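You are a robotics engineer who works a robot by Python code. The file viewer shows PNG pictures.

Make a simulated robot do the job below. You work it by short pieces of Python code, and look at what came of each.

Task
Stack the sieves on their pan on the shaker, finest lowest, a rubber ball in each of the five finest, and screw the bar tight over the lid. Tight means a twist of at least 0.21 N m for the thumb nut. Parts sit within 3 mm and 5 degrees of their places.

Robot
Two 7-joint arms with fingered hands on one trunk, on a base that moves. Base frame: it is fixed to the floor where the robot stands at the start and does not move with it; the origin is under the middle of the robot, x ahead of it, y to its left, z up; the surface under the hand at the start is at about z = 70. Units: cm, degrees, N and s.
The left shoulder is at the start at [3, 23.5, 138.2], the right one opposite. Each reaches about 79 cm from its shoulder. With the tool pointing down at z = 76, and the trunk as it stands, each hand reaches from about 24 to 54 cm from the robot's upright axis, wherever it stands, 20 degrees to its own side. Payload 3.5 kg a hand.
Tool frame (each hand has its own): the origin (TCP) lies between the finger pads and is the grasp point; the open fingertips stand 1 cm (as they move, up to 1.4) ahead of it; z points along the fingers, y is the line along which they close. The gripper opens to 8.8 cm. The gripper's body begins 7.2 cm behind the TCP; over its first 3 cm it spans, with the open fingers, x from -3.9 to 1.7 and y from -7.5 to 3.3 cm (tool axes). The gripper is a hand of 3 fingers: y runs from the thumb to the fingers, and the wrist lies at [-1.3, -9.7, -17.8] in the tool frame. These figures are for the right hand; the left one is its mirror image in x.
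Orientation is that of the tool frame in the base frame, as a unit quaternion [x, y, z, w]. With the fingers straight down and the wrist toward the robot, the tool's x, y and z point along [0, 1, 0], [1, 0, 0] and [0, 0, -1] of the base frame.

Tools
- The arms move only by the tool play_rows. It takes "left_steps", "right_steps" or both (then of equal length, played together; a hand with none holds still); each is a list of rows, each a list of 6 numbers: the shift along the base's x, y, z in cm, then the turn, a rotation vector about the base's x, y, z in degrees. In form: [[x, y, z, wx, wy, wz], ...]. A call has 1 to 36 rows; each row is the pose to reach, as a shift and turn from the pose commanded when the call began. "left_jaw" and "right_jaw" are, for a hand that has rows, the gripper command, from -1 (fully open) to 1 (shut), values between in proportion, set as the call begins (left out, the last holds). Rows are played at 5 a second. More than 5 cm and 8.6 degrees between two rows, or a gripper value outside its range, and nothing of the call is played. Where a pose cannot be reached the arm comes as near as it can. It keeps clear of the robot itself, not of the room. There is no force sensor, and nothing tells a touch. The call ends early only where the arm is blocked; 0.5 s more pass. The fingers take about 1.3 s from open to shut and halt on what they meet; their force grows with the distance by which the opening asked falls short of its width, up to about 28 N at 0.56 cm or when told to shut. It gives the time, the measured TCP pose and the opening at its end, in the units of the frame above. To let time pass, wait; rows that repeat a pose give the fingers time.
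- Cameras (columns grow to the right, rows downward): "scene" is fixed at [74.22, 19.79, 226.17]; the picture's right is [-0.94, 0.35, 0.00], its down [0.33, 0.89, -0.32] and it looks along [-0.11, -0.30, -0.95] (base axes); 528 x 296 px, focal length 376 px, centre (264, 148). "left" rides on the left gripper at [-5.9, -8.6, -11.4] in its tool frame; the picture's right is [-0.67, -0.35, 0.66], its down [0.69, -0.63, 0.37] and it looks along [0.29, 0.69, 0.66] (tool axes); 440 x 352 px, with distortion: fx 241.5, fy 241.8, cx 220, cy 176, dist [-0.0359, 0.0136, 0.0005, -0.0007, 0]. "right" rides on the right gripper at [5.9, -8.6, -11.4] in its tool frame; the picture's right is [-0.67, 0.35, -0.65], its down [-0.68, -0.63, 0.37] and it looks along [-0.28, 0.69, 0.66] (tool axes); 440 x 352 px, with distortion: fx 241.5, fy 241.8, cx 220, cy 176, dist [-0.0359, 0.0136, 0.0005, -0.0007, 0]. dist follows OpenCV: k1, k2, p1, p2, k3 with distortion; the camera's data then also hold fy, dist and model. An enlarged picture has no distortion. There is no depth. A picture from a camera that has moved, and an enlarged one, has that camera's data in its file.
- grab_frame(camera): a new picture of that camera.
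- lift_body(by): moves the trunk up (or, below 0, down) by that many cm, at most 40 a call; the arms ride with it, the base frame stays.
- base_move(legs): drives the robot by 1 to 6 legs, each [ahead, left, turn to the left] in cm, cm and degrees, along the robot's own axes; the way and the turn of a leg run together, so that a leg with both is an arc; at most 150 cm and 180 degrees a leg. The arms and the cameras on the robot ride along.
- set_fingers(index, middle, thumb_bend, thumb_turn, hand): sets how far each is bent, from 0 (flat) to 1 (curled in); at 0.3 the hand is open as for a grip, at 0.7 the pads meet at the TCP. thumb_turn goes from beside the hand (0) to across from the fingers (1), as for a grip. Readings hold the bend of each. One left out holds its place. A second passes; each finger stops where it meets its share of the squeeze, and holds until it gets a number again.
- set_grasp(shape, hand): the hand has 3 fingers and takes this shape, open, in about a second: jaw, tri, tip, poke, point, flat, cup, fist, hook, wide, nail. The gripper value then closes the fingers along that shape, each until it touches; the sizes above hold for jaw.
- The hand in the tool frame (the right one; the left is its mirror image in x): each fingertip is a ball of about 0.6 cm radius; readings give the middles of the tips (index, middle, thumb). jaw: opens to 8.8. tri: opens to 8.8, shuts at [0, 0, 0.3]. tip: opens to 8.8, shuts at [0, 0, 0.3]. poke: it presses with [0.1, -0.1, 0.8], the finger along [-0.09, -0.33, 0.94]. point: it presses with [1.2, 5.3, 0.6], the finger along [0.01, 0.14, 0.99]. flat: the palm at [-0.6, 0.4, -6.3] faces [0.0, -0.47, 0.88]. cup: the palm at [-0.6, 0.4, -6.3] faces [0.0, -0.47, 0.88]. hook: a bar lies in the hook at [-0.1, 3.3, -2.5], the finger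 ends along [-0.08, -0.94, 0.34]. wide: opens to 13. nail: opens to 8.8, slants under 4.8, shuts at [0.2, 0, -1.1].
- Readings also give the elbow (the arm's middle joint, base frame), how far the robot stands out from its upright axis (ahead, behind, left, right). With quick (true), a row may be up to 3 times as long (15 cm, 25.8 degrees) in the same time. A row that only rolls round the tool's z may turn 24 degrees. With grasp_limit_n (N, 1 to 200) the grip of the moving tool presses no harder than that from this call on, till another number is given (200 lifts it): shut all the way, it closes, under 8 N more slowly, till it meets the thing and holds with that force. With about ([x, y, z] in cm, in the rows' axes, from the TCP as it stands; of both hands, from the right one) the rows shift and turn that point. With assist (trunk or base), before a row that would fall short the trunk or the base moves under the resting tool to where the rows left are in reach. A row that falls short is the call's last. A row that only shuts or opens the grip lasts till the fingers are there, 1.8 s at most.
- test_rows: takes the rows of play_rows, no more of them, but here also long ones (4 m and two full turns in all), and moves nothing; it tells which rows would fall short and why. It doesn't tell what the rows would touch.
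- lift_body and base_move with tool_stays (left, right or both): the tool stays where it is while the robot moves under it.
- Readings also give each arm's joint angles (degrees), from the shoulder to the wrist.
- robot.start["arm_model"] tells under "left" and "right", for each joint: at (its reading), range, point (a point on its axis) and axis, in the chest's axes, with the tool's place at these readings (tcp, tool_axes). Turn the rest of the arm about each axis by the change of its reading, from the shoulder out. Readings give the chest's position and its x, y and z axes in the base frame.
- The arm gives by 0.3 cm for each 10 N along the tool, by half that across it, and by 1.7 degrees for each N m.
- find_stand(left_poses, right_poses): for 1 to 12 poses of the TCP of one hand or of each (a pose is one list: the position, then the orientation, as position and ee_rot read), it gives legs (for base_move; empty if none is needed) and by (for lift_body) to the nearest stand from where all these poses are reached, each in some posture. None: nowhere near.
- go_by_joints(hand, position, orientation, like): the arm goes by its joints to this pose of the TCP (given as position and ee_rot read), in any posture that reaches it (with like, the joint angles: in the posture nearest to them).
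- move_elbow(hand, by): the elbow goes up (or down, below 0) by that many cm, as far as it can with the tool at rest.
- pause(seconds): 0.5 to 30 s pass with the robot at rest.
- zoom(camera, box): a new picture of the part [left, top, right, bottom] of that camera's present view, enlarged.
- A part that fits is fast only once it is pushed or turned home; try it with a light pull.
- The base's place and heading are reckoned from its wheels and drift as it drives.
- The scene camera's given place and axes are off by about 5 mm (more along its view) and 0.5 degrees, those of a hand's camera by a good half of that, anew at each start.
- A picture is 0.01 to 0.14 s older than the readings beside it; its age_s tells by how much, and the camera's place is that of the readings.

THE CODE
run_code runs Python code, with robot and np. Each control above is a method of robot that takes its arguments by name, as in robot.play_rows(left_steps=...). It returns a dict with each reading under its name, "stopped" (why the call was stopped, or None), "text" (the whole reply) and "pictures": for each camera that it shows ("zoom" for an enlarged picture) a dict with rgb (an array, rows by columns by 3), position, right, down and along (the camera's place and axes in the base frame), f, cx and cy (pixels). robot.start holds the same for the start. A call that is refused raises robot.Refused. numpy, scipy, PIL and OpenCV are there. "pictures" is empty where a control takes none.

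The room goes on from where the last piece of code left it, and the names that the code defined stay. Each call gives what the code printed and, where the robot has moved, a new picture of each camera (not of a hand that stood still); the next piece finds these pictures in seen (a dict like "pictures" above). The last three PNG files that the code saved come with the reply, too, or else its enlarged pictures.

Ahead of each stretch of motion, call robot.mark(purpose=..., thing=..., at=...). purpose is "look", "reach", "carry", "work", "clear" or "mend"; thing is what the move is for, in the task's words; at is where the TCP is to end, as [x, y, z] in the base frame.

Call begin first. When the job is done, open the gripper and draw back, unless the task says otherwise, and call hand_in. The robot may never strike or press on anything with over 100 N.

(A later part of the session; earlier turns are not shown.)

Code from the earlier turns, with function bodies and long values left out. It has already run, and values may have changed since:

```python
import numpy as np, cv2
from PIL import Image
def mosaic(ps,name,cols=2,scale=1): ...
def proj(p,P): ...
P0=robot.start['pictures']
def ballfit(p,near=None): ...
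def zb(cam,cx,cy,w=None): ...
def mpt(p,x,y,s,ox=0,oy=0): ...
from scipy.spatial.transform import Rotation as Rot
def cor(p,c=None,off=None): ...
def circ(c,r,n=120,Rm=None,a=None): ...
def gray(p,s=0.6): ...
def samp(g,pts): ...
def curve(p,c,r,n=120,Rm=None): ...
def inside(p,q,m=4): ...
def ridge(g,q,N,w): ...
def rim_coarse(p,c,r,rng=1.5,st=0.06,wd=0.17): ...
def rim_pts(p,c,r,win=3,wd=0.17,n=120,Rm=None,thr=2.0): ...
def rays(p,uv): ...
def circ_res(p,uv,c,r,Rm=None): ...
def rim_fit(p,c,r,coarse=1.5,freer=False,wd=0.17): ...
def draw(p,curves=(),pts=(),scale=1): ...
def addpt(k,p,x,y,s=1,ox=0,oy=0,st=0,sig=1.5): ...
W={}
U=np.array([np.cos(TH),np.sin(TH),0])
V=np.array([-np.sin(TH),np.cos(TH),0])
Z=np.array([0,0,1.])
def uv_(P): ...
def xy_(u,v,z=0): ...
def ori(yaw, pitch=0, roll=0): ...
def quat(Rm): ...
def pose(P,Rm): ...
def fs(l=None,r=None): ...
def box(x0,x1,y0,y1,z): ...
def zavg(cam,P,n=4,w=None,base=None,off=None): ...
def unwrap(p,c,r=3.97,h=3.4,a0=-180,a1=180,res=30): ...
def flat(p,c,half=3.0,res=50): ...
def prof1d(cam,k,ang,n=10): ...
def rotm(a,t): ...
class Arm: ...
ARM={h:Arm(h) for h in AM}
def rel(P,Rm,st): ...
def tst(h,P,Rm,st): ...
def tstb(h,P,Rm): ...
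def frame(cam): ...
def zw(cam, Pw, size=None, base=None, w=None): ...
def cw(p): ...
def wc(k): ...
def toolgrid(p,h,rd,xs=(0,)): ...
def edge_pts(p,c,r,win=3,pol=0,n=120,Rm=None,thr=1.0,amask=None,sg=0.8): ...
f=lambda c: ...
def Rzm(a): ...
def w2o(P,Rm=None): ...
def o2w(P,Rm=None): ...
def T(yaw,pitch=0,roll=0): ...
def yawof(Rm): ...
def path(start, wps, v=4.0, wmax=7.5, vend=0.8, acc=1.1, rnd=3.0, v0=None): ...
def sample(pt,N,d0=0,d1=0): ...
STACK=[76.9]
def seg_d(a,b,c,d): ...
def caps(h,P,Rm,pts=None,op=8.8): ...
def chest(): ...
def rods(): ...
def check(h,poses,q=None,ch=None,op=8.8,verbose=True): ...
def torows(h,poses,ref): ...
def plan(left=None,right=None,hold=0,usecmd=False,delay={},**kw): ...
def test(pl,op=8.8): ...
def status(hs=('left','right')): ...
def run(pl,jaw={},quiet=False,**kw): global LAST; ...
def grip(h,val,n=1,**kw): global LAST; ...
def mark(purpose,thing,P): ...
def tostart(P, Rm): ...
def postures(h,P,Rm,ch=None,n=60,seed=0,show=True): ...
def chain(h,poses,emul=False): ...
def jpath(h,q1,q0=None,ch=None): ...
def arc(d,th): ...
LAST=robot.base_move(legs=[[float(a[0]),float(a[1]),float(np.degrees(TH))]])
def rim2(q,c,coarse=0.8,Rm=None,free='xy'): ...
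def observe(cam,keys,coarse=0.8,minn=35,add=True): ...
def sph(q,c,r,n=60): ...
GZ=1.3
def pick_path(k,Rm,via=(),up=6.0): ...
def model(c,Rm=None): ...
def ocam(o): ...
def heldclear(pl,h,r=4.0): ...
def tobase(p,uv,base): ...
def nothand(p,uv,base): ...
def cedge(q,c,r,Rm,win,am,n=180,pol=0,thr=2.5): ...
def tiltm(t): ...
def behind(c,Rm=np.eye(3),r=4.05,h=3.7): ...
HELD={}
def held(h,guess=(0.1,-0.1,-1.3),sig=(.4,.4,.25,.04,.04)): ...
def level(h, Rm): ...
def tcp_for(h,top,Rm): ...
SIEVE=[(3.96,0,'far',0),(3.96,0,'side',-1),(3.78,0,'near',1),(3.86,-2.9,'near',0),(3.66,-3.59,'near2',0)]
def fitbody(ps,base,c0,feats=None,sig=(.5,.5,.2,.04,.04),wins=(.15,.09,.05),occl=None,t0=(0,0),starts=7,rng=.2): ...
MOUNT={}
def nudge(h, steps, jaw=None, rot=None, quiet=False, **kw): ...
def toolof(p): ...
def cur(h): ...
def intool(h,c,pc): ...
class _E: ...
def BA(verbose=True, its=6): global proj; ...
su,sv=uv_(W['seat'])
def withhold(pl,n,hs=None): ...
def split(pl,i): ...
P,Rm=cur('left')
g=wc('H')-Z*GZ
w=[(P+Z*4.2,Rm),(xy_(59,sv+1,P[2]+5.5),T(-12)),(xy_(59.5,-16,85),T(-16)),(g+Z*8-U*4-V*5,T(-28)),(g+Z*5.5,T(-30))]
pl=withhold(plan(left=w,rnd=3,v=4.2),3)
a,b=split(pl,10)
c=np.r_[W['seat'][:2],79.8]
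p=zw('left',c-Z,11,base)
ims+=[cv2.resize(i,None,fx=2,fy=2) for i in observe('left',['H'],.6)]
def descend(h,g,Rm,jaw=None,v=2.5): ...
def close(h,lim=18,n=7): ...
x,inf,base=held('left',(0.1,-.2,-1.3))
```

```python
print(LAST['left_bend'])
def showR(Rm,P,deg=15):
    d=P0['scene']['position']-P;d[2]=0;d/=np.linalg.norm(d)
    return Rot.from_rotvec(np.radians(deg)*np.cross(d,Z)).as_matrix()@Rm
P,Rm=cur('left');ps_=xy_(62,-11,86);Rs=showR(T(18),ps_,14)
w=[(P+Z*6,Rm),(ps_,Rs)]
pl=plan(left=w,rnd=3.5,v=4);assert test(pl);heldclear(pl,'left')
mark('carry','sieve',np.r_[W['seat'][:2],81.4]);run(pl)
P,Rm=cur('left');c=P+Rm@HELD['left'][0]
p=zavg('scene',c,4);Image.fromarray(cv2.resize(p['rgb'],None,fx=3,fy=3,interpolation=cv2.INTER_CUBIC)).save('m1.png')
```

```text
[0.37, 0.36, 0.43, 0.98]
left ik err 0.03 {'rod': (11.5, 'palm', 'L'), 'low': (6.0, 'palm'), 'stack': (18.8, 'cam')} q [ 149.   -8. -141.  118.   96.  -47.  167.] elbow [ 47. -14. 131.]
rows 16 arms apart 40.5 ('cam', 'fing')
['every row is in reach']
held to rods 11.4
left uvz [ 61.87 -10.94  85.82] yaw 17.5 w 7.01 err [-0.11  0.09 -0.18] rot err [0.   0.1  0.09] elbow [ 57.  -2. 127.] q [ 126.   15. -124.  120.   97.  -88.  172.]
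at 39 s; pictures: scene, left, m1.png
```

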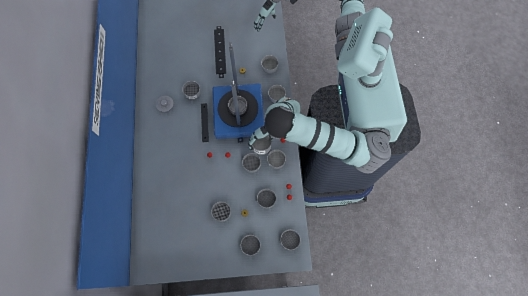

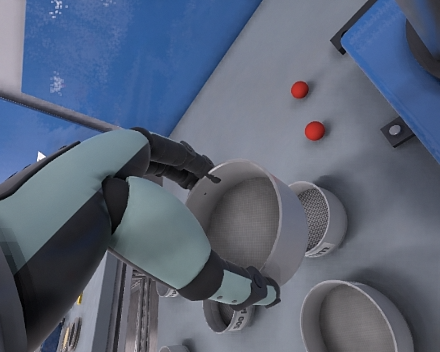

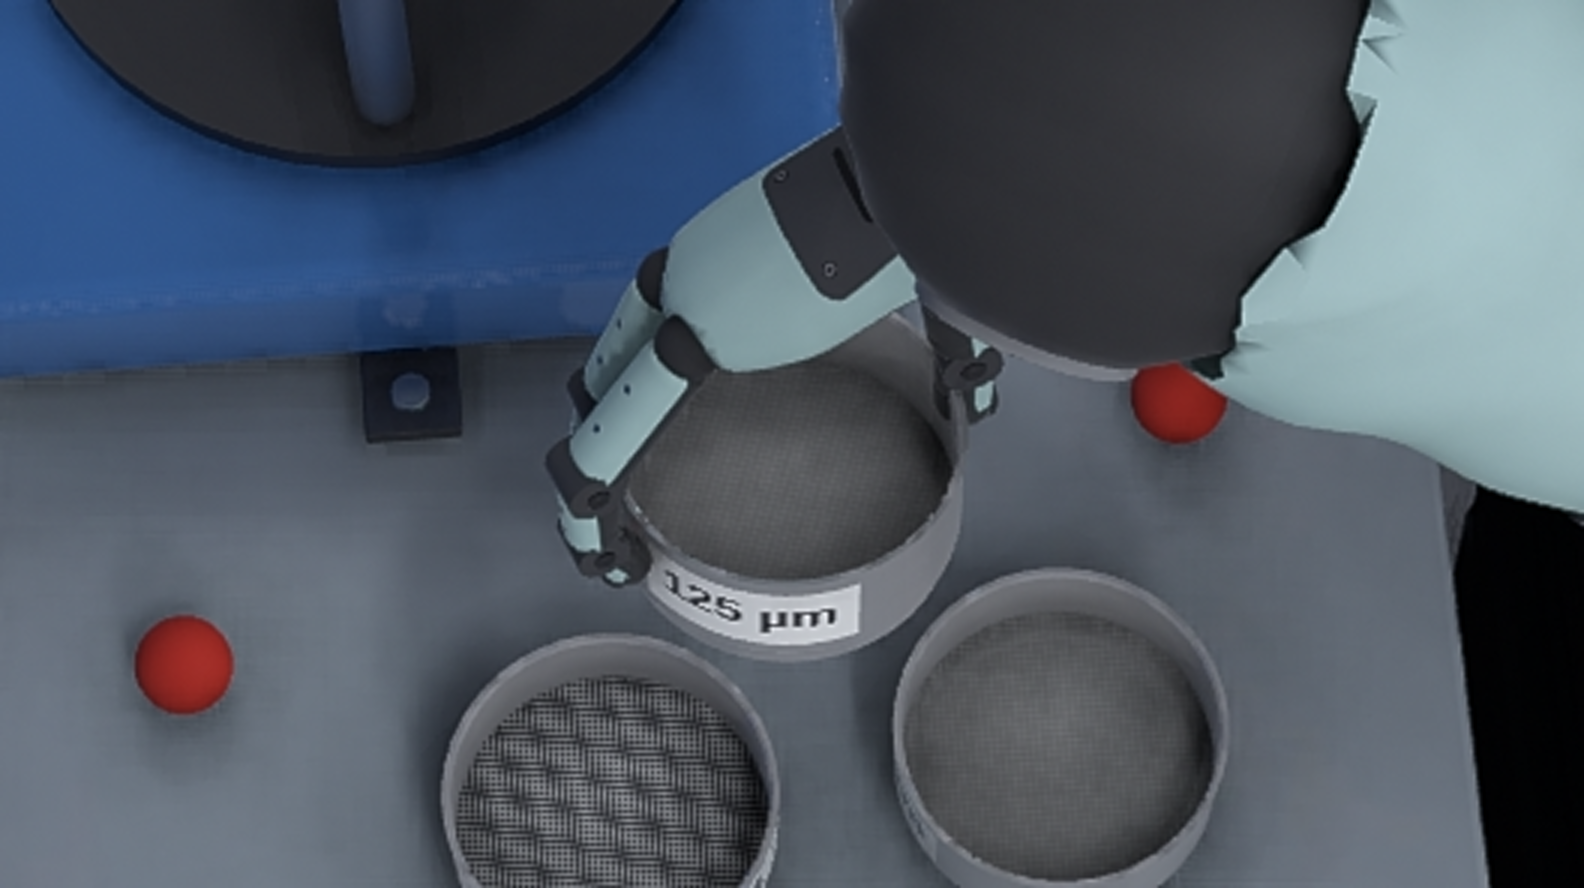

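```python
c=wc('E');p=zw('left',c-Z*1.5,10);q=cw(p);print(q['position']-c,q['position'])
Image.fromarray(cv2.resize(p['rgb'],None,fx=2.5,fy=2.5,interpolation=cv2.INTER_CUBIC)).save('m1.png')
Image.fromarray(unwrap(q,c,3.92,a0=-150,a1=30,res=60)).save('m2.png')
print(LAST['text'])
```

```text
[ -3.41 -12.65  20.77] [ 48.09 -35.24  94.84]
clock: 38.9
left_position: [56.71, -26.67, 85.85]
left_ee_rot: [0.684, 0.719, 0.113, -0.049]
left_width: 7.01
left_shape: jaw
left_bend: [0.37, 0.36, 0.43, 0.98]
left_fingertips: [[-0.46, 4.27, 0.36], [0.98, 4.34, 0.3], [0.01, -4.18, 0.15]]
left_joint angles: [126.2, 15.4, -123.6, 120.1, 96.9, -88.5, 172.3]
left_elbow: [54.69, -16.81, 126.84]
right_position: [34.88, -79.97, 84.97]
right_ee_rot: [0.569, 0.822, 0.002, -0.002]
right_width: 8.78
right_shape: jaw
right_bend: [0.3, 0.3, 0.3, 0.97]
right_fingertips: [[0.57, 4.95, 0.17], [-0.91, 5.07, 0.32], [0.02, -5.05, 0.12]]
right_joint angles: [-20.2, 58.9, 32.7, 104.0, 116.9, -84.6, -23.3]
right_elbow: [1.28, -70.35, 100.65]
left joints allow a turn about the tool's z of: [220.0, 0.0]
trunk travel left (down, up): [-21.7, 23.8]
robot x, y, heading: [17.09, -21.95, -15.5]
stands out: [45.3, 25.8, 30.2, 63.0]
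chest position: [18.59, -22.96, 113.64]
chest axes: [[0.9529, -0.2616, -0.1533], [0.2651, 0.9642, 0.0022], [0.1472, -0.0428, 0.9882]]
at 39 s; pictures: m1.png, m2.png
```

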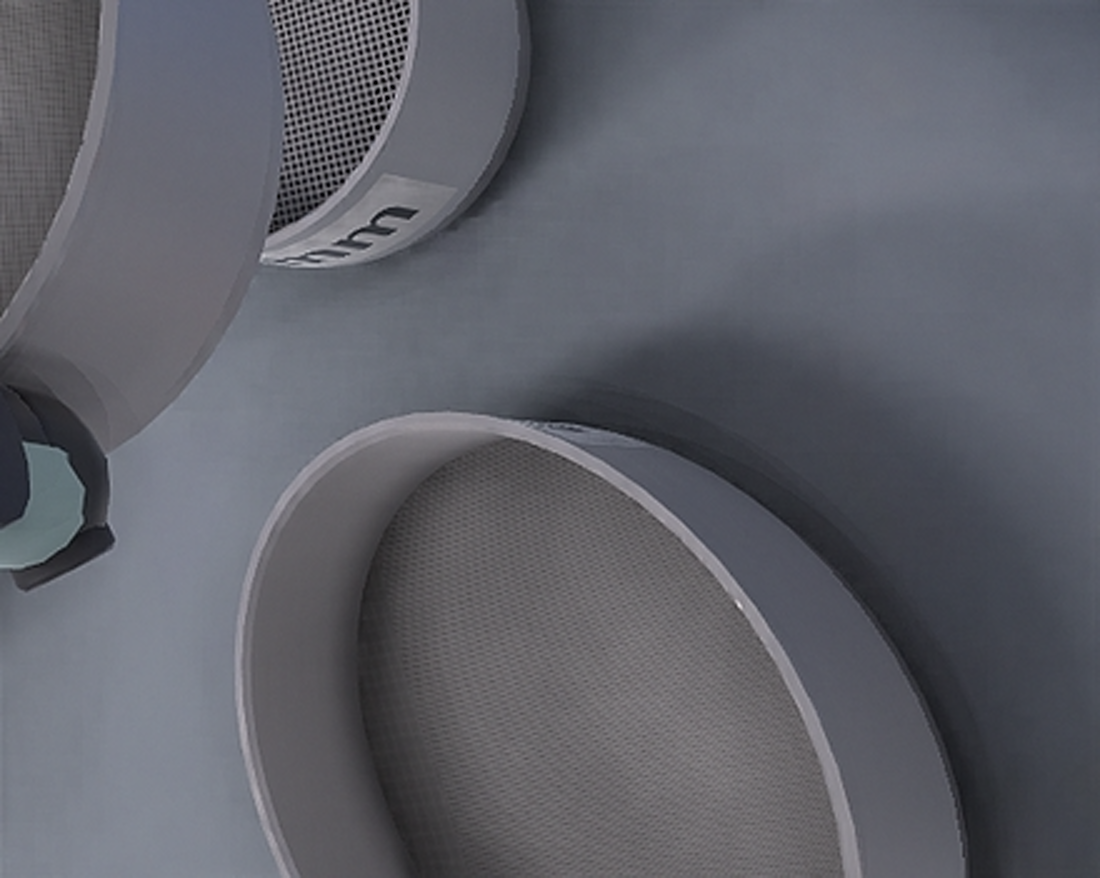

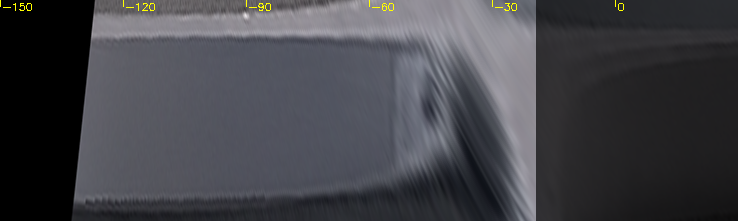

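```python
def camat(h,P,Rm):
    t,M=MOUNT[h];M=Rm@M;return dict(position=P+Rm@t,right=M[:,0],down=M[:,1],along=M[:,2],f=241.5,fy=241.8,cx=220.,cy=176.,dist=P0[h]['dist'])
P,Rm=cur('left');c=wc('E');res=[]
lab=np.array([c+[3.92*np.cos(a),3.92*np.sin(a),z] for a in np.radians([-50,-35,-20]) for z in (-.6,-2.4)])
for du in np.arange(2,12.1,1):
  for dv in np.arange(-2,10.1,1):
    for dz in (0,3):
      for pit in (0,-8,-16,-24):
        for rol in (0,8,-8):
          R2=Rot.from_rotvec(np.radians(-pit)*(np.cross(Z,Rm[:,1]*[1,1,0]))+np.radians(rol)*Rm[:,1]).as_matrix()@Rm;P2=P+U*du+V*dv+Z*dz
          q=camat('left',P2,R2);uv=proj(q,lab)
          if not((uv[:,0]>310)&(uv[:,0]<432)&(uv[:,1]<344)).all(): continue
          d=q['position']-lab[2];n_=np.array([np.cos(np.radians(-35)),np.sin(np.radians(-35)),0]);cs_=d@n_/np.linalg.norm(d)
          res.append((cs_-.008*np.hypot(du,dv)-.002*abs(pit)-.002*abs(rol),cs_,du,dv,dz,pit,rol,P2,R2))
res.sort(key=lambda r:-r[0]);print(len(res))
for r in res[:12]: print(np.round(r[:7],2),end=' ');check('left',[(r[7],r[8])])
```

```text
1127
[  0.38   0.53  11.    -2.     0.   -24.     8.  ] left ik err 0.0 {'rod': (-2.8, 'cam', 'L'), 'low': (16.5, 'palm'), 'stack': (15.5, 'cam')} q [ 113.   20. -116.   78.  120.  -85.  111.] elbow [ 60.   2. 121.]
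[  0.38   0.53  11.    -1.     0.   -24.     8.  ] left ik err 0.0 {'rod': (-1.8, 'cam', 'L'), 'low': (16.5, 'palm'), 'stack': (15.7, 'cam')} q [ 113.   22. -116.   80.  120.  -84.  111.] elbow [ 60.   3. 121.]
[  0.37   0.52  11.     0.     0.   -24.     8.  ] left ik err 0.0 {'rod': (-0.8, 'cam', 'L'), 'low': (16.5, 'palm'), 'stack': (16.0, 'cam')} q [ 113.   23. -117.   82.  119.  -83.  111.] elbow [ 60.   3. 122.]
[  0.37   0.52  11.     1.     0.   -24.     8.  ] left ik err 0.0 {'rod': (0.2, 'cam', 'L'), 'low': (16.5, 'palm'), 'stack': (16.3, 'cam')} q [ 113.   25. -118.   83.  118.  -83.  111.] elbow [ 60.   4. 122.]
[  0.36   0.52  11.     2.     0.   -24.     8.  ] left ik err 0.0 {'rod': (1.2, 'cam', 'L'), 'low': (16.5, 'palm'), 'stack': (16.7, 'cam')} q [ 113.   26. -118.   85.  117.  -82.  111.] elbow [ 60.   5. 122.]
[  0.36   0.51  10.    -2.     0.   -24.     8.  ] left ik err 0.0 {'rod': (-2.3, 'cam', 'L'), 'low': (16.5, 'palm'), 'stack': (15.5, 'cam')} q [ 114.   21. -116.   81.  120.  -85.  113.] elbow [ 59.   2. 121.]
[  0.36   0.5   10.    -1.     0.   -24.     8.  ] left ik err 0.0 {'rod': (-1.6, 'cam', 'L'), 'low': (16.5, 'palm'), 'stack': (15.7, 'cam')} q [ 114.   22. -116.   83.  119.  -84.  113.] elbow [ 59.   3. 122.]
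[  0.35   0.5   10.     0.     0.   -24.     8.  ] left ik err 0.0 {'rod': (-0.7, 'cam', 'L'), 'low': (16.5, 'palm'), 'stack': (16.0, 'cam')} q [ 114.   24. -117.   84.  118.  -83.  113.] elbow [ 60.   4. 122.]
[  0.35   0.52  12.    -2.     3.   -24.     8.  ] left ik err 0.0 {'rod': (-1.9, 'cam', 'L'), 'low': (19.5, 'palm'), 'stack': (18.4, 'cam')} q [ 116.   21. -116.   77.  124.  -87.  109.] elbow [ 59.   2. 123.]
[  0.35   0.51  12.    -1.     3.   -24.     8.  ] left ik err 0.0 {'rod': (-1.4, 'cam', 'L'), 'low': (19.5, 'palm'), 'stack': (18.6, 'cam')} q [ 116.   23. -116.   79.  123.  -86.  108.] elbow [ 59.   3. 123.]
[  0.35   0.49  10.     1.     0.   -24.     8.  ] left ik err 0.0 {'rod': (0.2, 'cam', 'L'), 'low': (16.5, 'palm'), 'stack': (16.3, 'cam')} q [ 114.   25. -118.   86.  117.  -82.  113.] elbow [ 60.   4. 122.]
[  0.35   0.51  12.     0.     3.   -24.     8.  ] left ik err 0.0 {'rod': (-0.5, 'cam', 'L'), 'low': (19.5, 'palm'), 'stack': (18.9, 'cam')} q [ 116.   25. -117.   81.  123.  -85.  108.] elbow [ 59.   4. 123.]
at 39 s; pictures: none, as the robot has not moved
```

```python
def rodclear(h,P,Rm):
    return min(seg_d(x,y,c_,d_)-r-r2 for (x,y,r) in caps(h,P,Rm).values() for c_,d_,r2 in rods())
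ok=[r for r in res if rodclear('left',r[7],r[8])>5.5]
r=ok[0];print(np.round(r[:7],2))
pl=plan(left=[(r[7],r[8])],v=3);assert test(pl)
mark('look','sieve',r[7]);run(pl)
p=zw('left',c+[3,-2,-1.5],7);q=cw(p)
Image.fromarray(cv2.resize(p['rgb'],None,fx=2,fy=2,interpolation=cv2.INTER_CUBIC)).save('m1.png')
Image.fromarray(unwrap(q,c,3.92,a0=-90,a1=30,res=60)).save('m2.png')
```

```text
[  0.27   0.4    9.     5.     0.   -24.     0.  ]
left ik err 0.01 {'rod': (5.8, 'cam', 'L'), 'low': (16.7, 'palm'), 'stack': (18.5, 'cam')} q [ 113.   38. -117.   99.  106.  -74.  116.] elbow [ 59.  11. 123.]
rows 6 arms apart 40.1 ('cam', 'fing')
['every row is in reach']
left uvz [70.91 -6.05 85.86] yaw 17.6 w 7.01 err [ 0.01 -0.12  0.04] rot err [ 0.   -0.11  0.11] elbow [ 59.  11. 124.] q [ 113.   38. -117.  100.  106.  -74.  117.]
at 40 s; pictures: scene, left, m1.png, m2.png
```

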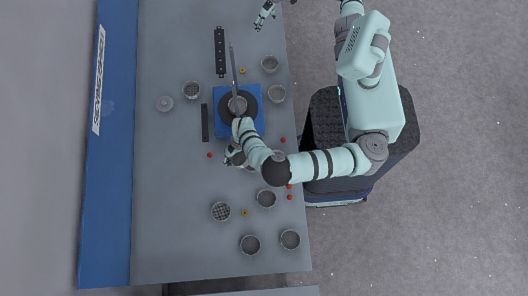

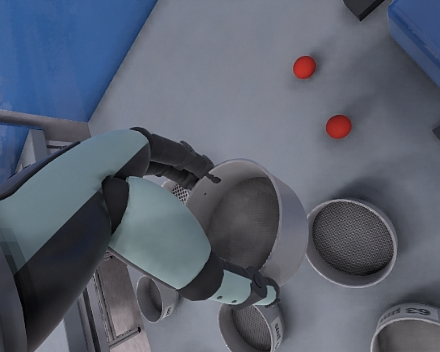

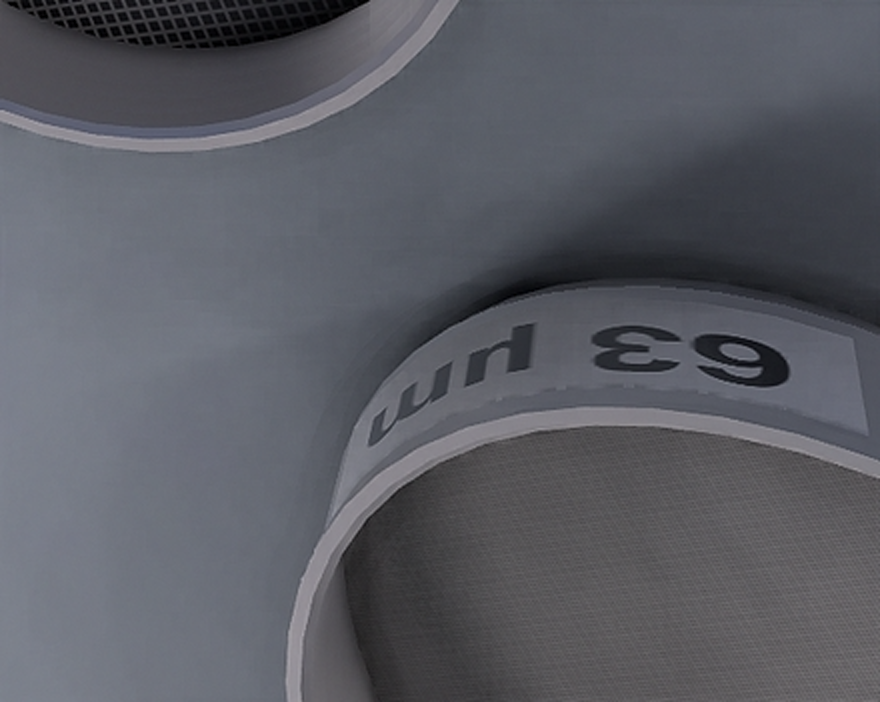

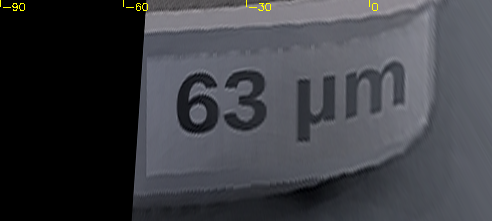

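```python
observe('left',['D','E','b2','b3'],.5)
waitL=(xy_(70,17,86),level('left',T(-15)))
g=wc('E')-Z*GZ;RE=T(60)
pl=plan(left=[waitL],right=[(xy_(54,-36,86),T(48)),(g+Z*7.5-V*3,RE),(g+Z*5,RE)],rnd=3,v=4,delay={'left':(0,5)});test(pl)
print(chain('right',[(xy_(54,-36,86),T(48)),(g+Z*5,RE),(g,RE),(g+Z*10,RE),(xy_(59,sv+3,84),T(10)),(W['seat']+Z*4.5,T(0)),(xy_(58,sv,88),T(10)),(W['b1']+Z*6,T(70,0,12)),(W['b1'],T(70,0,12))]))
print(chain('right',[(xy_(54,-36,86),T(48)),(W['b4']+Z*8,T(70,0,12)),(W['b4'],T(70,0,12))]))
```

```text
left b2 [-0.21 -0.08] dia 2.37
left b3 [-0.14 -0.1 ] dia 2.37
left D [-0.07 -0.12] 29 0.28
left ik err 0.03 {'rod': (7.0, 'cam', 'L'), 'low': (16.8, 'palm'), 'stack': (20.8, 'cam')} q [ 102.   90. -124.  116.   50.  -26.   72.] elbow [ 43.  33. 122.]
right ik err 1.67 {'rod': (9.6, 'fing', 'R'), 'low': (3.6, 'upper'), 'stack': (14.1, 'palm')} q [   6.  -17.  -34.  111.   33. -103.    3.] elbow [ 29. -30.  85.]
rows 18 arms apart 19.5 ('cam', 'fing')
['right hand would fall short: row 10, 11, 12, 13, 14, 15, 16, 17, 18 (row 10: joint 1, 2 at its end (1 is at the shoulder); short by 0.3 cm and 0.0 degrees; another posture of the arm reaches the last pose; with assist the robot looks for a place from which the rows are in reach)']
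['right hand would fall short: row 2, 3, 4, 5, 6, 7, 8, 9 (row 2: joint 1, 2 at its end (1 is at the shoulder); short by 25.5 cm and 10.0 degrees; another posture of the arm reaches the last pose; with assist the robot looks for a place from which the rows are in reach)']
['right hand would fall short: row 2, 3 (row 2: joint 1, 2 at its end (1 is at the shoulder); short by 36.2 cm and 22.0 degrees; another posture of the arm reaches the last pose; with assist the robot looks for a place from which the rows are in reach)']
at 40 s; pictures: scene, 659_zoom.png, 660_zoom.png, 662_zoom.png
```

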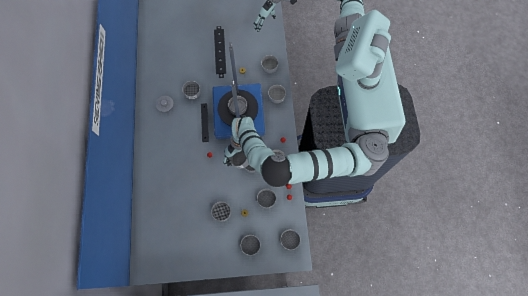

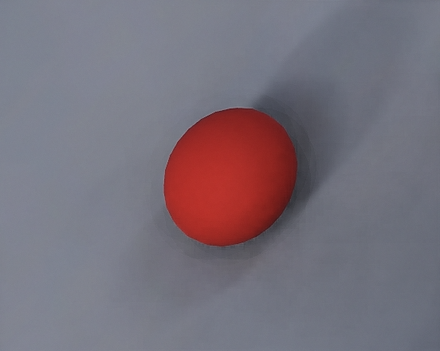

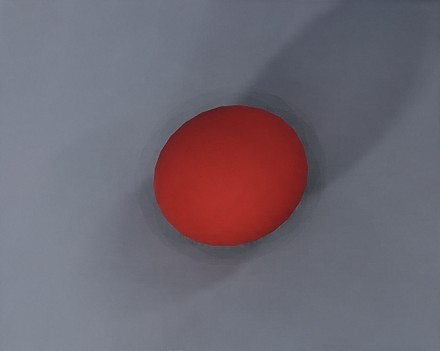

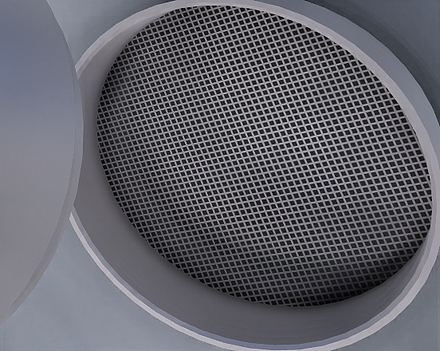

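```python
pre=(g+Z*7,RE)
Sx=postures('right',*pre,n=80)
def jcheck(h,q1,q0=None,show=False):
    cp,cR=chest();a=ARM[h];q0=np.array(LAST[h+'_joint angles'] if q0 is None else q0);best=(99,'');zmin=999;tr=[]
    for t in np.linspace(0,1,25):
        p,Rr,pts,_=a.fk(q0+(np.array(q1)-q0)*t);P=cR@p+cp;C=caps(h,P,cR@Rr,pts@cR.T+cp)
        for n,(x,y,r) in C.items():
            for c_,d_,r2 in rods(): best=min(best,(round(seg_d(x,y,c_,d_)-r-r2,1),n))
            zmin=min(zmin,x[2]-r,y[2]-r)
        tr.append(np.r_[uv_(P),P[2]])
    if show: print(np.round(tr[::4]).tolist())
    return best,round(zmin,1)
for s in Sx:
    if s[0]>25 and 98<s[2][2]<120: print(np.round(s[1]),np.round(s[2]),jcheck('right',s[1],show=True))
```

```text
6 [ 20.  -3. -42. 114. 158. 105. 139.] [ 36. -37.  84.]
4 [ 22.  -1. -44. 114. 160. 104. 143.] [ 37. -38.  84.]
29 [  29.    6.  -49.  114.   49. -101.   36.] [ 40. -41.  85.]
3 [   6.  -20.  -33.  113.   33. -108.    5.] [ 29. -29.  85.]
29 [ 33.  10. -52. 115.  50. -98.  41.] [ 43. -42.  86.]
29 [ 38.  14. -56. 115.  52. -94.  46.] [ 45. -44.  88.]
29 [ 47.  19. -64. 115.  53. -89.  54.] [ 49. -45.  91.]
29 [ 52.  21. -68. 115.  53. -85.  58.] [ 51. -46.  93.]
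29 [ 59.  24. -74. 115.  53. -80.  64.] [ 53. -46.  96.]
28 [ 68.  26. -82. 116.  52. -73.  71.] [ 56. -46. 100.]
28 [ 78.  26. -91. 116.  50. -67.  80.] [ 58. -44. 104.]
28 [  88.   25. -101.  116.   46.  -59.   90.] [ 60. -42. 109.]
29 [  95.   24. -107.  115.   43.  -55.   97.] [ 60. -41. 112.]
23 [ 116.   13. -124.  115.   27.  -43.  129.] [ 59. -33. 121.]
3 [ 135.   -5. -139.  114.  161.   41.  -23.] [ 52. -22. 126.]
6 [ 138.   -8. -141.  114.  158.   41.  -17.] [ 51. -21. 126.]
4 [ 141.  -12. -143.  114.  153.   43.   -9.] [ 49. -19. 126.]
[[55.0, -68.0, 85.0], [59.0, -58.0, 80.0], [63.0, -46.0, 77.0], [64.0, -34.0, 77.0], [63.0, -22.0, 79.0], [60.0, -14.0, 80.0], [56.0, -8.0, 80.0]]
[ 64.  25. -79. 116.  52. -76.  68.] [ 55. -46.  98.] ((np.float64(-1.3), 'fing'), np.float64(75.6))
[[55.0, -68.0, 85.0], [59.0, -58.0, 80.0], [63.0, -45.0, 78.0], [65.0, -33.0, 78.0], [64.0, -21.0, 79.0], [60.0, -13.0, 80.0], [56.0, -8.0, 80.0]]
[ 68.  26. -82. 116.  52. -73.  71.] [ 56. -46. 100.] ((np.float64(-1.5), 'fing'), np.float64(76.2))
[[55.0, -68.0, 85.0], [60.0, -57.0, 80.0], [64.0, -45.0, 78.0], [65.0, -32.0, 78.0], [64.0, -20.0, 80.0], [60.0, -12.0, 81.0], [56.0, -8.0, 80.0]]
[ 71.  26. -85. 116.  51. -71.  74.] [ 57. -45. 101.] ((np.float64(-1.6), 'fing'), np.float64(76.6))
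[[55.0, -68.0, 85.0], [60.0, -57.0, 80.0], [64.0, -44.0, 78.0], [65.0, -31.0, 79.0], [64.0, -20.0, 80.0], [60.0, -12.0, 81.0], [56.0, -8.0, 80.0]]
[ 72.  26. -86. 116.  51. -71.  75.] [ 57. -45. 102.] ((np.float64(-1.6), 'fing'), np.float64(76.7))
[[55.0, -68.0, 85.0], [60.0, -57.0, 80.0], [65.0, -43.0, 79.0], [66.0, -30.0, 80.0], [64.0, -18.0, 81.0], [60.0, -11.0, 81.0], [56.0, -8.0, 80.0]]
[ 78.  26. -91. 116.  50. -67.  80.] [ 58. -44. 104.] ((np.float64(-2.7), 'fing'), np.float64(77.4))
[[55.0, -68.0, 85.0], [60.0, -57.0, 80.0], [65.0, -43.0, 79.0], [66.0, -29.0, 80.0], [64.0, -18.0, 81.0], [59.0, -11.0, 82.0], [56.0, -8.0, 80.0]]
[ 79.  26. -92. 116.  49. -66.  81.] [ 58. -44. 105.] ((np.float64(-2.7), 'fing'), np.float64(77.5))
[[55.0, -68.0, 85.0], [61.0, -56.0, 80.0], [65.0, -43.0, 79.0], [66.0, -29.0, 80.0], [64.0, -17.0, 82.0], [59.0, -10.0, 82.0], [56.0, -8.0, 80.0]]
[ 81.  26. -94. 116.  49. -65.  82.] [ 59. -44. 106.] ((np.float64(-2.6), 'fing'), np.float64(77.7))
[[55.0, -68.0, 85.0], [61.0, -55.0, 80.0], [66.0, -41.0, 80.0], [67.0, -26.0, 81.0], [64.0, -15.0, 83.0], [59.0, -8.0, 82.0], [56.0, -8.0, 80.0]]
[  88.   25. -101.  116.   46.  -59.   90.] [ 60. -42. 109.] ((np.float64(-2.8), 'palm'), np.float64(78.4))
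[[55.0, -68.0, 85.0], [61.0, -55.0, 80.0], [66.0, -41.0, 80.0], [67.0, -26.0, 81.0], [64.0, -15.0, 83.0], [59.0, -8.0, 82.0], [56.0, -8.0, 80.0]]
[  88.   25. -101.  116.   46.  -59.   90.] [ 60. -42. 109.] ((np.float64(-2.8), 'palm'), np.float64(78.4))
[[55.0, -68.0, 85.0], [62.0, -55.0, 80.0], [67.0, -39.0, 80.0], [67.0, -24.0, 82.0], [63.0, -13.0, 84.0], [58.0, -7.0, 83.0], [56.0, -8.0, 80.0]]
[  94.   24. -105.  115.   44.  -56.   96.] [ 60. -41. 112.] ((np.float64(-2.6), 'fing'), np.float64(78.8))
[[55.0, -68.0, 85.0], [62.0, -55.0, 80.0], [67.0, -39.0, 80.0], [67.0, -24.0, 83.0], [63.0, -12.0, 84.0], [58.0, -7.0, 83.0], [56.0, -8.0, 80.0]]
[  95.   24. -107.  115.   43.  -55.   97.] [ 60. -41. 112.] ((np.float64(-2.6), 'fing'), np.float64(78.8))
[[55.0, -68.0, 85.0], [62.0, -55.0, 80.0], [67.0, -39.0, 80.0], [67.0, -23.0, 83.0], [63.0, -12.0, 84.0], [58.0, -7.0, 83.0], [56.0, -8.0, 80.0]]
[  96.   23. -107.  115.   43.  -54.   98.] [ 60. -40. 113.] ((np.float64(-2.5), 'fing'), np.float64(78.8))
[[55.0, -68.0, 85.0], [62.0, -54.0, 81.0], [67.0, -38.0, 81.0], [67.0, -23.0, 83.0], [63.0, -11.0, 85.0], [57.0, -6.0, 83.0], [56.0, -8.0, 80.0]]
[  98.   22. -109.  115.   41.  -53.  101.] [ 60. -39. 114.] ((np.float64(-3.1), 'palm'), np.float64(78.9))
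at 40 s; pictures: none, as the robot has not moved
```

```python
mid=(xy_(53,-42,84),T(48))
Sx=postures('right',*mid,n=100,show=False)
seen_=[]
for s in Sx:
    if s[0]>10 and 98<s[2][2]<122 and s[1][5]<0 and all(abs(s[2][2]-z)>2.5 for z in seen_):
        seen_.append(s[2][2]);print(np.round(s[1]),np.round(s[2]),jcheck('right',s[1],show=True))
        q,_=check('right',sample(path(mid,[(g+Z*5,RE),(g,RE)]),15),q=s[1])
        q2,_=check('right',sample(path((g,RE),[(g+Z*10,RE),(xy_(59,sv+3,84),T(10)),(W['seat']+Z*4.5,T(0))]),20),q=q)
```

```text
at 40 s; pictures: none, as the robot has not moved
```

```python
for mid in [(xy_(53,-42,84),T(48)),(xy_(57,-44,83),T(48)),(xy_(57,-48,83),T(45))]:
    Sx=postures('right',*mid,n=100,show=False);seen_=[];print('---')
    for s in Sx:
        if 96<s[2][2]<122 and s[1][5]<0 and all(abs(s[2][2]-z)>4 for z in seen_):
            seen_.append(s[2][2]);print(round(s[0]),np.round(s[1]),np.round(s[2]),jcheck('right',s[1],show=False))
            q,_=check('right',sample(path(mid,[(g+Z*5,RE),(g,RE)]),15),q=s[1])
```

```text
---
---
11 [ -2.  68.  -8. 133.  84. -64.   9.] [ 28. -69. 102.] ((np.float64(6.7), 'fing'), np.float64(81.9))
right ik err 0.02 {'rod': (7.1, 'fing', 'R'), 'low': (4.4, 'palm'), 'stack': (10.1, 'palm')} q [ 32.  13. -58. 106.  41. -80.  35.] elbow [ 42. -44.  86.]
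11 [  1.  78. -15. 133.  81. -53.  11.] [ 30. -70. 106.] ((np.float64(6.3), 'fing'), np.float64(82.1))
right ik err 0.02 {'rod': (7.1, 'fing', 'R'), 'low': (4.4, 'palm'), 'stack': (10.1, 'palm')} q [ 35.  15. -61. 106.  42. -78.  39.] elbow [ 43. -45.  87.]
10 [ 13.  90. -33. 134.  75. -38.  15.] [ 33. -71. 112.] ((np.float64(5.1), 'fing'), np.float64(82.1))
right ik err 0.02 {'rod': (7.1, 'fing', 'R'), 'low': (4.4, 'palm'), 'stack': (10.1, 'palm')} q [ 40.  18. -66. 106.  42. -76.  44.] elbow [ 46. -45.  88.]
9 [ 36.  97. -61. 135.  66. -28.  22.] [ 35. -70. 116.] ((np.float64(2.9), 'fing'), np.float64(81.9))
right ik err 0.02 {'rod': (7.1, 'fing', 'R'), 'low': (4.4, 'palm'), 'stack': (10.1, 'palm')} q [ 49.  21. -75. 106.  43. -71.  54.] elbow [ 49. -46.  92.]
10 [  96.   95. -130.  134.   30.  -15.   54.] [ 40. -68. 121.] ((np.float64(-2.5), 'fing'), np.float64(80.6))
right ik err 0.02 {'rod': (5.2, 'upper', 'R'), 'low': (4.4, 'palm'), 'stack': (10.1, 'palm')} q [  80.   21. -104.  106.   36.  -54.   88.] elbow [ 58. -42. 104.]
---
15 [ -8.  57.   6. 129.  91. -77.   2.] [ 25. -66.  97.] ((np.float64(8.0), 'fing'), np.float64(81.7))
right ik err 0.02 {'rod': (7.1, 'fing', 'R'), 'low': (4.4, 'palm'), 'stack': (9.9, 'palm')} q [ 27.   9. -54. 105.  40. -83.  29.] elbow [ 39. -43.  85.]
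15 [ -9.  69.   0. 129.  89. -62.   2.] [ 26. -69. 103.] ((np.float64(8.0), 'fing'), np.float64(82.1))
right ik err 0.02 {'rod': (7.1, 'fing', 'R'), 'low': (4.4, 'palm'), 'stack': (9.9, 'palm')} q [ 31.  13. -58. 106.  41. -80.  35.] elbow [ 42. -44.  86.]
15 [ -8.  81.  -7. 129.  87. -47.   3.] [ 28. -71. 108.] ((np.float64(8.0), 'fing'), np.float64(82.1))
right ik err 0.02 {'rod': (7.1, 'fing', 'R'), 'low': (4.4, 'palm'), 'stack': (9.9, 'palm')} q [ 34.  15. -61. 106.  42. -79.  38.] elbow [ 43. -44.  87.]
14 [  1.  94. -23. 130.  83. -31.   5.] [ 31. -71. 114.] ((np.float64(7.4), 'fing'), np.float64(82.1))
right ik err 0.02 {'rod': (7.1, 'fing', 'R'), 'low': (4.4, 'palm'), 'stack': (9.9, 'palm')} q [ 37.  16. -64. 106.  42. -77.  42.] elbow [ 45. -45.  88.]
13 [ 31. 102. -59. 131.  74. -20.  11.] [ 34. -71. 118.] ((np.float64(4.6), 'fing'), np.float64(81.8))
right ik err 0.02 {'rod': (7.1, 'fing', 'R'), 'low': (4.4, 'palm'), 'stack': (9.9, 'palm')} q [ 47.  20. -73. 106.  43. -72.  52.] elbow [ 49. -46.  91.]
at 40 s; pictures: none, as the robot has not moved
```

```python
for u_,z_,yw in ((59,81,50),(60,80.5,60),(58,80,40)):
    pl=plan(left=[waitL],right=[(xy_(u_,-52,z_),T(yw)),(xy_(u_,-22,z_),T(yw)),(g+Z*7.5,RE),(g+Z*5,RE)],rnd=3,v=4,delay={'left':(0,5)});test(pl)
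```

```text
left ik err 0.02 {'rod': (6.9, 'cam', 'L'), 'low': (16.8, 'palm'), 'stack': (20.7, 'cam')} q [ 102.   90. -124.  116.   50.  -26.   72.] elbow [ 43.  33. 122.]
right ik err 0.03 {'rod': (5.3, 'fing', 'L'), 'low': (6.3, 'upper'), 'stack': (8.5, 'palm')} q [ 30.   9. -52. 112.  47. -94.  37.] elbow [ 41. -42.  86.]
rows 19 arms apart 18.9 ('cam', 'fing')
['every row is in reach']
left ik err 0.02 {'rod': (6.9, 'cam', 'L'), 'low': (16.8, 'palm'), 'stack': (20.7, 'cam')} q [ 102.   90. -124.  116.   50.  -26.   72.] elbow [ 43.  33. 122.]
right ik err 0.02 {'rod': (4.9, 'fing', 'L'), 'low': (6.2, 'upper'), 'stack': (7.6, 'palm')} q [ 30.   9. -52. 112.  47. -94.  36.] elbow [ 41. -42.  86.]
rows 19 arms apart 18.9 ('cam', 'fing')
['every row is in reach']
left ik err 0.02 {'rod': (6.9, 'cam', 'L'), 'low': (16.8, 'palm'), 'stack': (20.7, 'cam')} q [ 102.   90. -124.  116.   50.  -26.   72.] elbow [ 43.  33. 122.]
right ik err 0.02 {'rod': (5.6, 'fing', 'R'), 'low': (5.4, 'upper'), 'stack': (8.3, 'palm')} q [ 29.   8. -51. 112.  46. -95.  35.] elbow [ 40. -42.  85.]
rows 19 arms apart 19.0 ('cam', 'fing')
['every row is in reach']
at 40 s; pictures: scene
```

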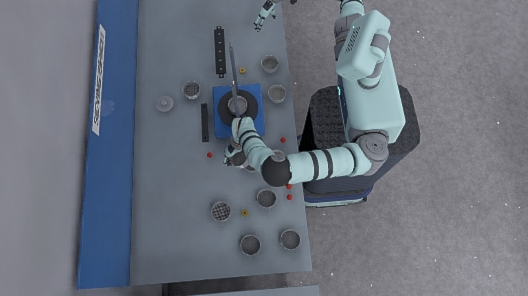

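```python
pl=plan(left=[waitL],right=[(xy_(58.5,-52,81.5),T(50)),(xy_(58.5,-22,81.5),T(52)),(g+Z*7.5,RE),(g+Z*5,RE)],rnd=3,v=4,delay={'left':(0,5)});assert test(pl)
mark('reach','sieve',g);run(pl)
ims=observe('right',['E','D','F','b4','b5'],.5);mosaic(ims,'m1.png',cols=3)
print(cur('right')[0]-wc('E'))
```

```text
left ik err 0.02 {'rod': (6.9, 'cam', 'L'), 'low': (16.8, 'palm'), 'stack': (20.7, 'cam')} q [ 102.   90. -124.  116.   50.  -26.   72.] elbow [ 43.  33. 122.]
right ik err 0.03 {'rod': (5.8, 'fing', 'L'), 'low': (6.4, 'upper'), 'stack': (9.2, 'palm')} q [ 31.  10. -53. 112.  47. -94.  37.] elbow [ 42. -42.  86.]
rows 19 arms apart 18.9 ('cam', 'fing')
['every row is in reach']
left uvz [70.03 17.07 86.1 ] yaw -14.9 w 7.01 err [0.04 0.06 0.1 ] rot err [0.18 0.19 0.12] elbow [ 43.  33. 123.] q [ 101.   90. -124.  117.   50.  -26.   72.]
right uvz [55.52 -8.37 77.74] yaw 60.0 w 8.78 err [-0.13 -0.04 -0.03] rot err [-0.11 -0.07  0.01] elbow [ 43. -44.  87.] q [ 34.  13. -56. 113.  48. -91.  42.]
right b4 [0.08 0.01] dia 2.37
right b5 [0.09 0.  ] dia 2.36
right E [ 0.08 -0.02] 72 0.49
right D [ 0.08 -0.03] 22 0.43
right F [0.15 0.02] 77 0.49
[-0.13 -0.04  3.67]
at 45 s; pictures: scene, right, left, m1.png
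```

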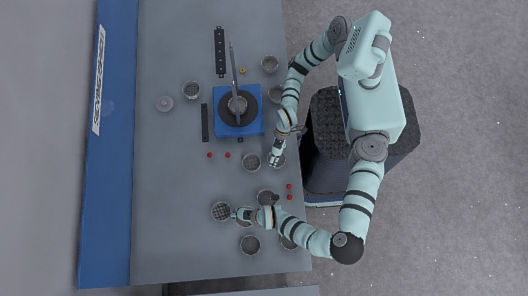

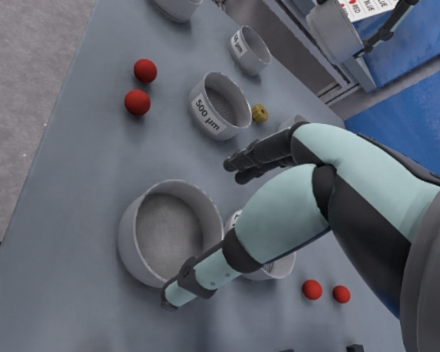

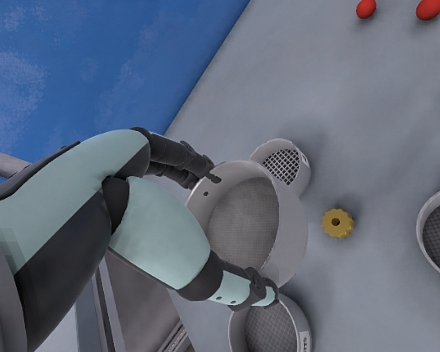

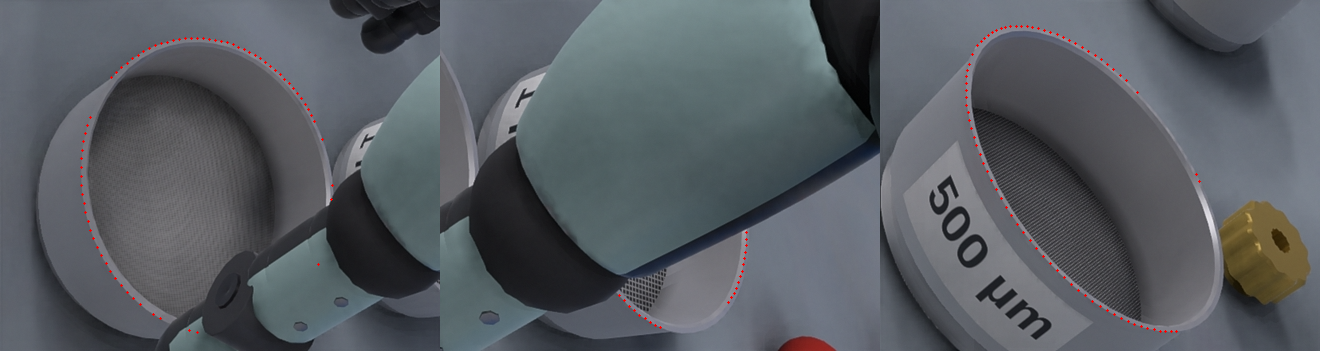

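```python
BA(False,3);su,sv=uv_(W['seat'])
descend('right',wc('E')-Z*GZ,RE);status(['right'])
close('right',13)
x,inf,base=held('right',(0,-.1,-1.3));ims=inf['ims']
TOP=[W['seat']+Z*2.87]
def hoverpose(h,yaw,gap=.55):
    Rm=level(h,T(yaw));return tcp_for(h,TOP[-1]+Z*(3.6+gap),Rm),Rm
def relmeas(h):
    x,inf,base=held(h,HELD[h][0]);c=TOP[-1]
    d=base['position']-c;d[2]=0;d/=np.linalg.norm(d)
    p2=zw(h,c+d*2.2-Z*1,8.5,base)
    y,inf2=fitbody([p2],base,c,[(3.96,0,'side',-1),(3.78,0,'near',1),(3.86,-2.9,'near',0)],sig=(.3,.3,.08,.003,.003),occl=behind(x[:3],tiltm(x[3:]),3.98,3.62),starts=5,rng=.15)
    e=x[:3]-tiltm(x[3:])[:,2]*3.6-y[:3]
    print('below',y[:3]-c,'n',inf2['n'],inf2['of'],'sd',inf2['sd'][:3],'| foot - rim',e)
    return e,x,y,inf['ims']+inf2['ims']
hov,Rh=hoverpose('right',0);P,Rm=cur('right')
w=[(P+Z*8,Rm),(xy_(58,-22,hov[2]+1.5),T(38)),(xy_(60,sv+.5,hov[2]+1.5),T(10)),(hov-U*3+Z*1,Rh),(hov,Rh)]
pl=plan(right=w,rnd=3,v=3.6,vend=.5);assert test(pl);heldclear(pl,'right')
mark('carry','sieve',hov-Z*1.2);run(pl)
e,x,y,im=relmeas('right');mosaic(ims+im,'m1.png')
```

```text
right uvz [55.78 -8.31 72.74] yaw 60.1 w 8.79 err [ 0.13 -0.08 -0.03] rot err [-0.1  -0.19  0.1 ] elbow [ 42. -44.  86.] q [ 32.  14. -59. 106.  41. -80.  36.]
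right width 7.88 [[0.54, 4.79, 0.28], [-0.95, 4.25, 0.48], [0.0, -4.43, 0.24]] None
held [-0.07 -0.11 -1.24] tilt [-0.26  0.09] n 189 202 sd [0.02 0.01 0.03] [0.22 0.11] bottom [-0.07 -0.13  2.36]
right ik err 0.01 {'rod': (2.9, 'palm', 'R'), 'low': (6.0, 'palm'), 'stack': (8.5, 'palm')} q [  29.   27.  -26.  118.   47. -111.   77.] elbow [ 42. -52.  89.]
rows 16 arms apart 18.5 ('cam', 'fing')
['every row is in reach']
held to rods 2.7
right uvz [ 70.56 -32.59  82.61] yaw -0.0 w 7.87 err [-0.02 -0.4  -0.08] rot err [ 0.05  0.26 -0.02] elbow [ 41. -52.  89.] q [  28.   26.  -25.  119.   47. -112.   77.]
held [-0.12 -0.13 -1.2 ] tilt [0.39 0.67] n 176 196 sd [0.01 0.01 0.02] [0.14 0.18] bottom [-0.1  -0.18  2.4 ]
below [0.11 0.05 0.03] n 133 166 sd [0.01 0.01 0.05] | foot - rim [-0.2  -0.47  0.4 ]
at 52 s; pictures: scene, right, m1.png
```

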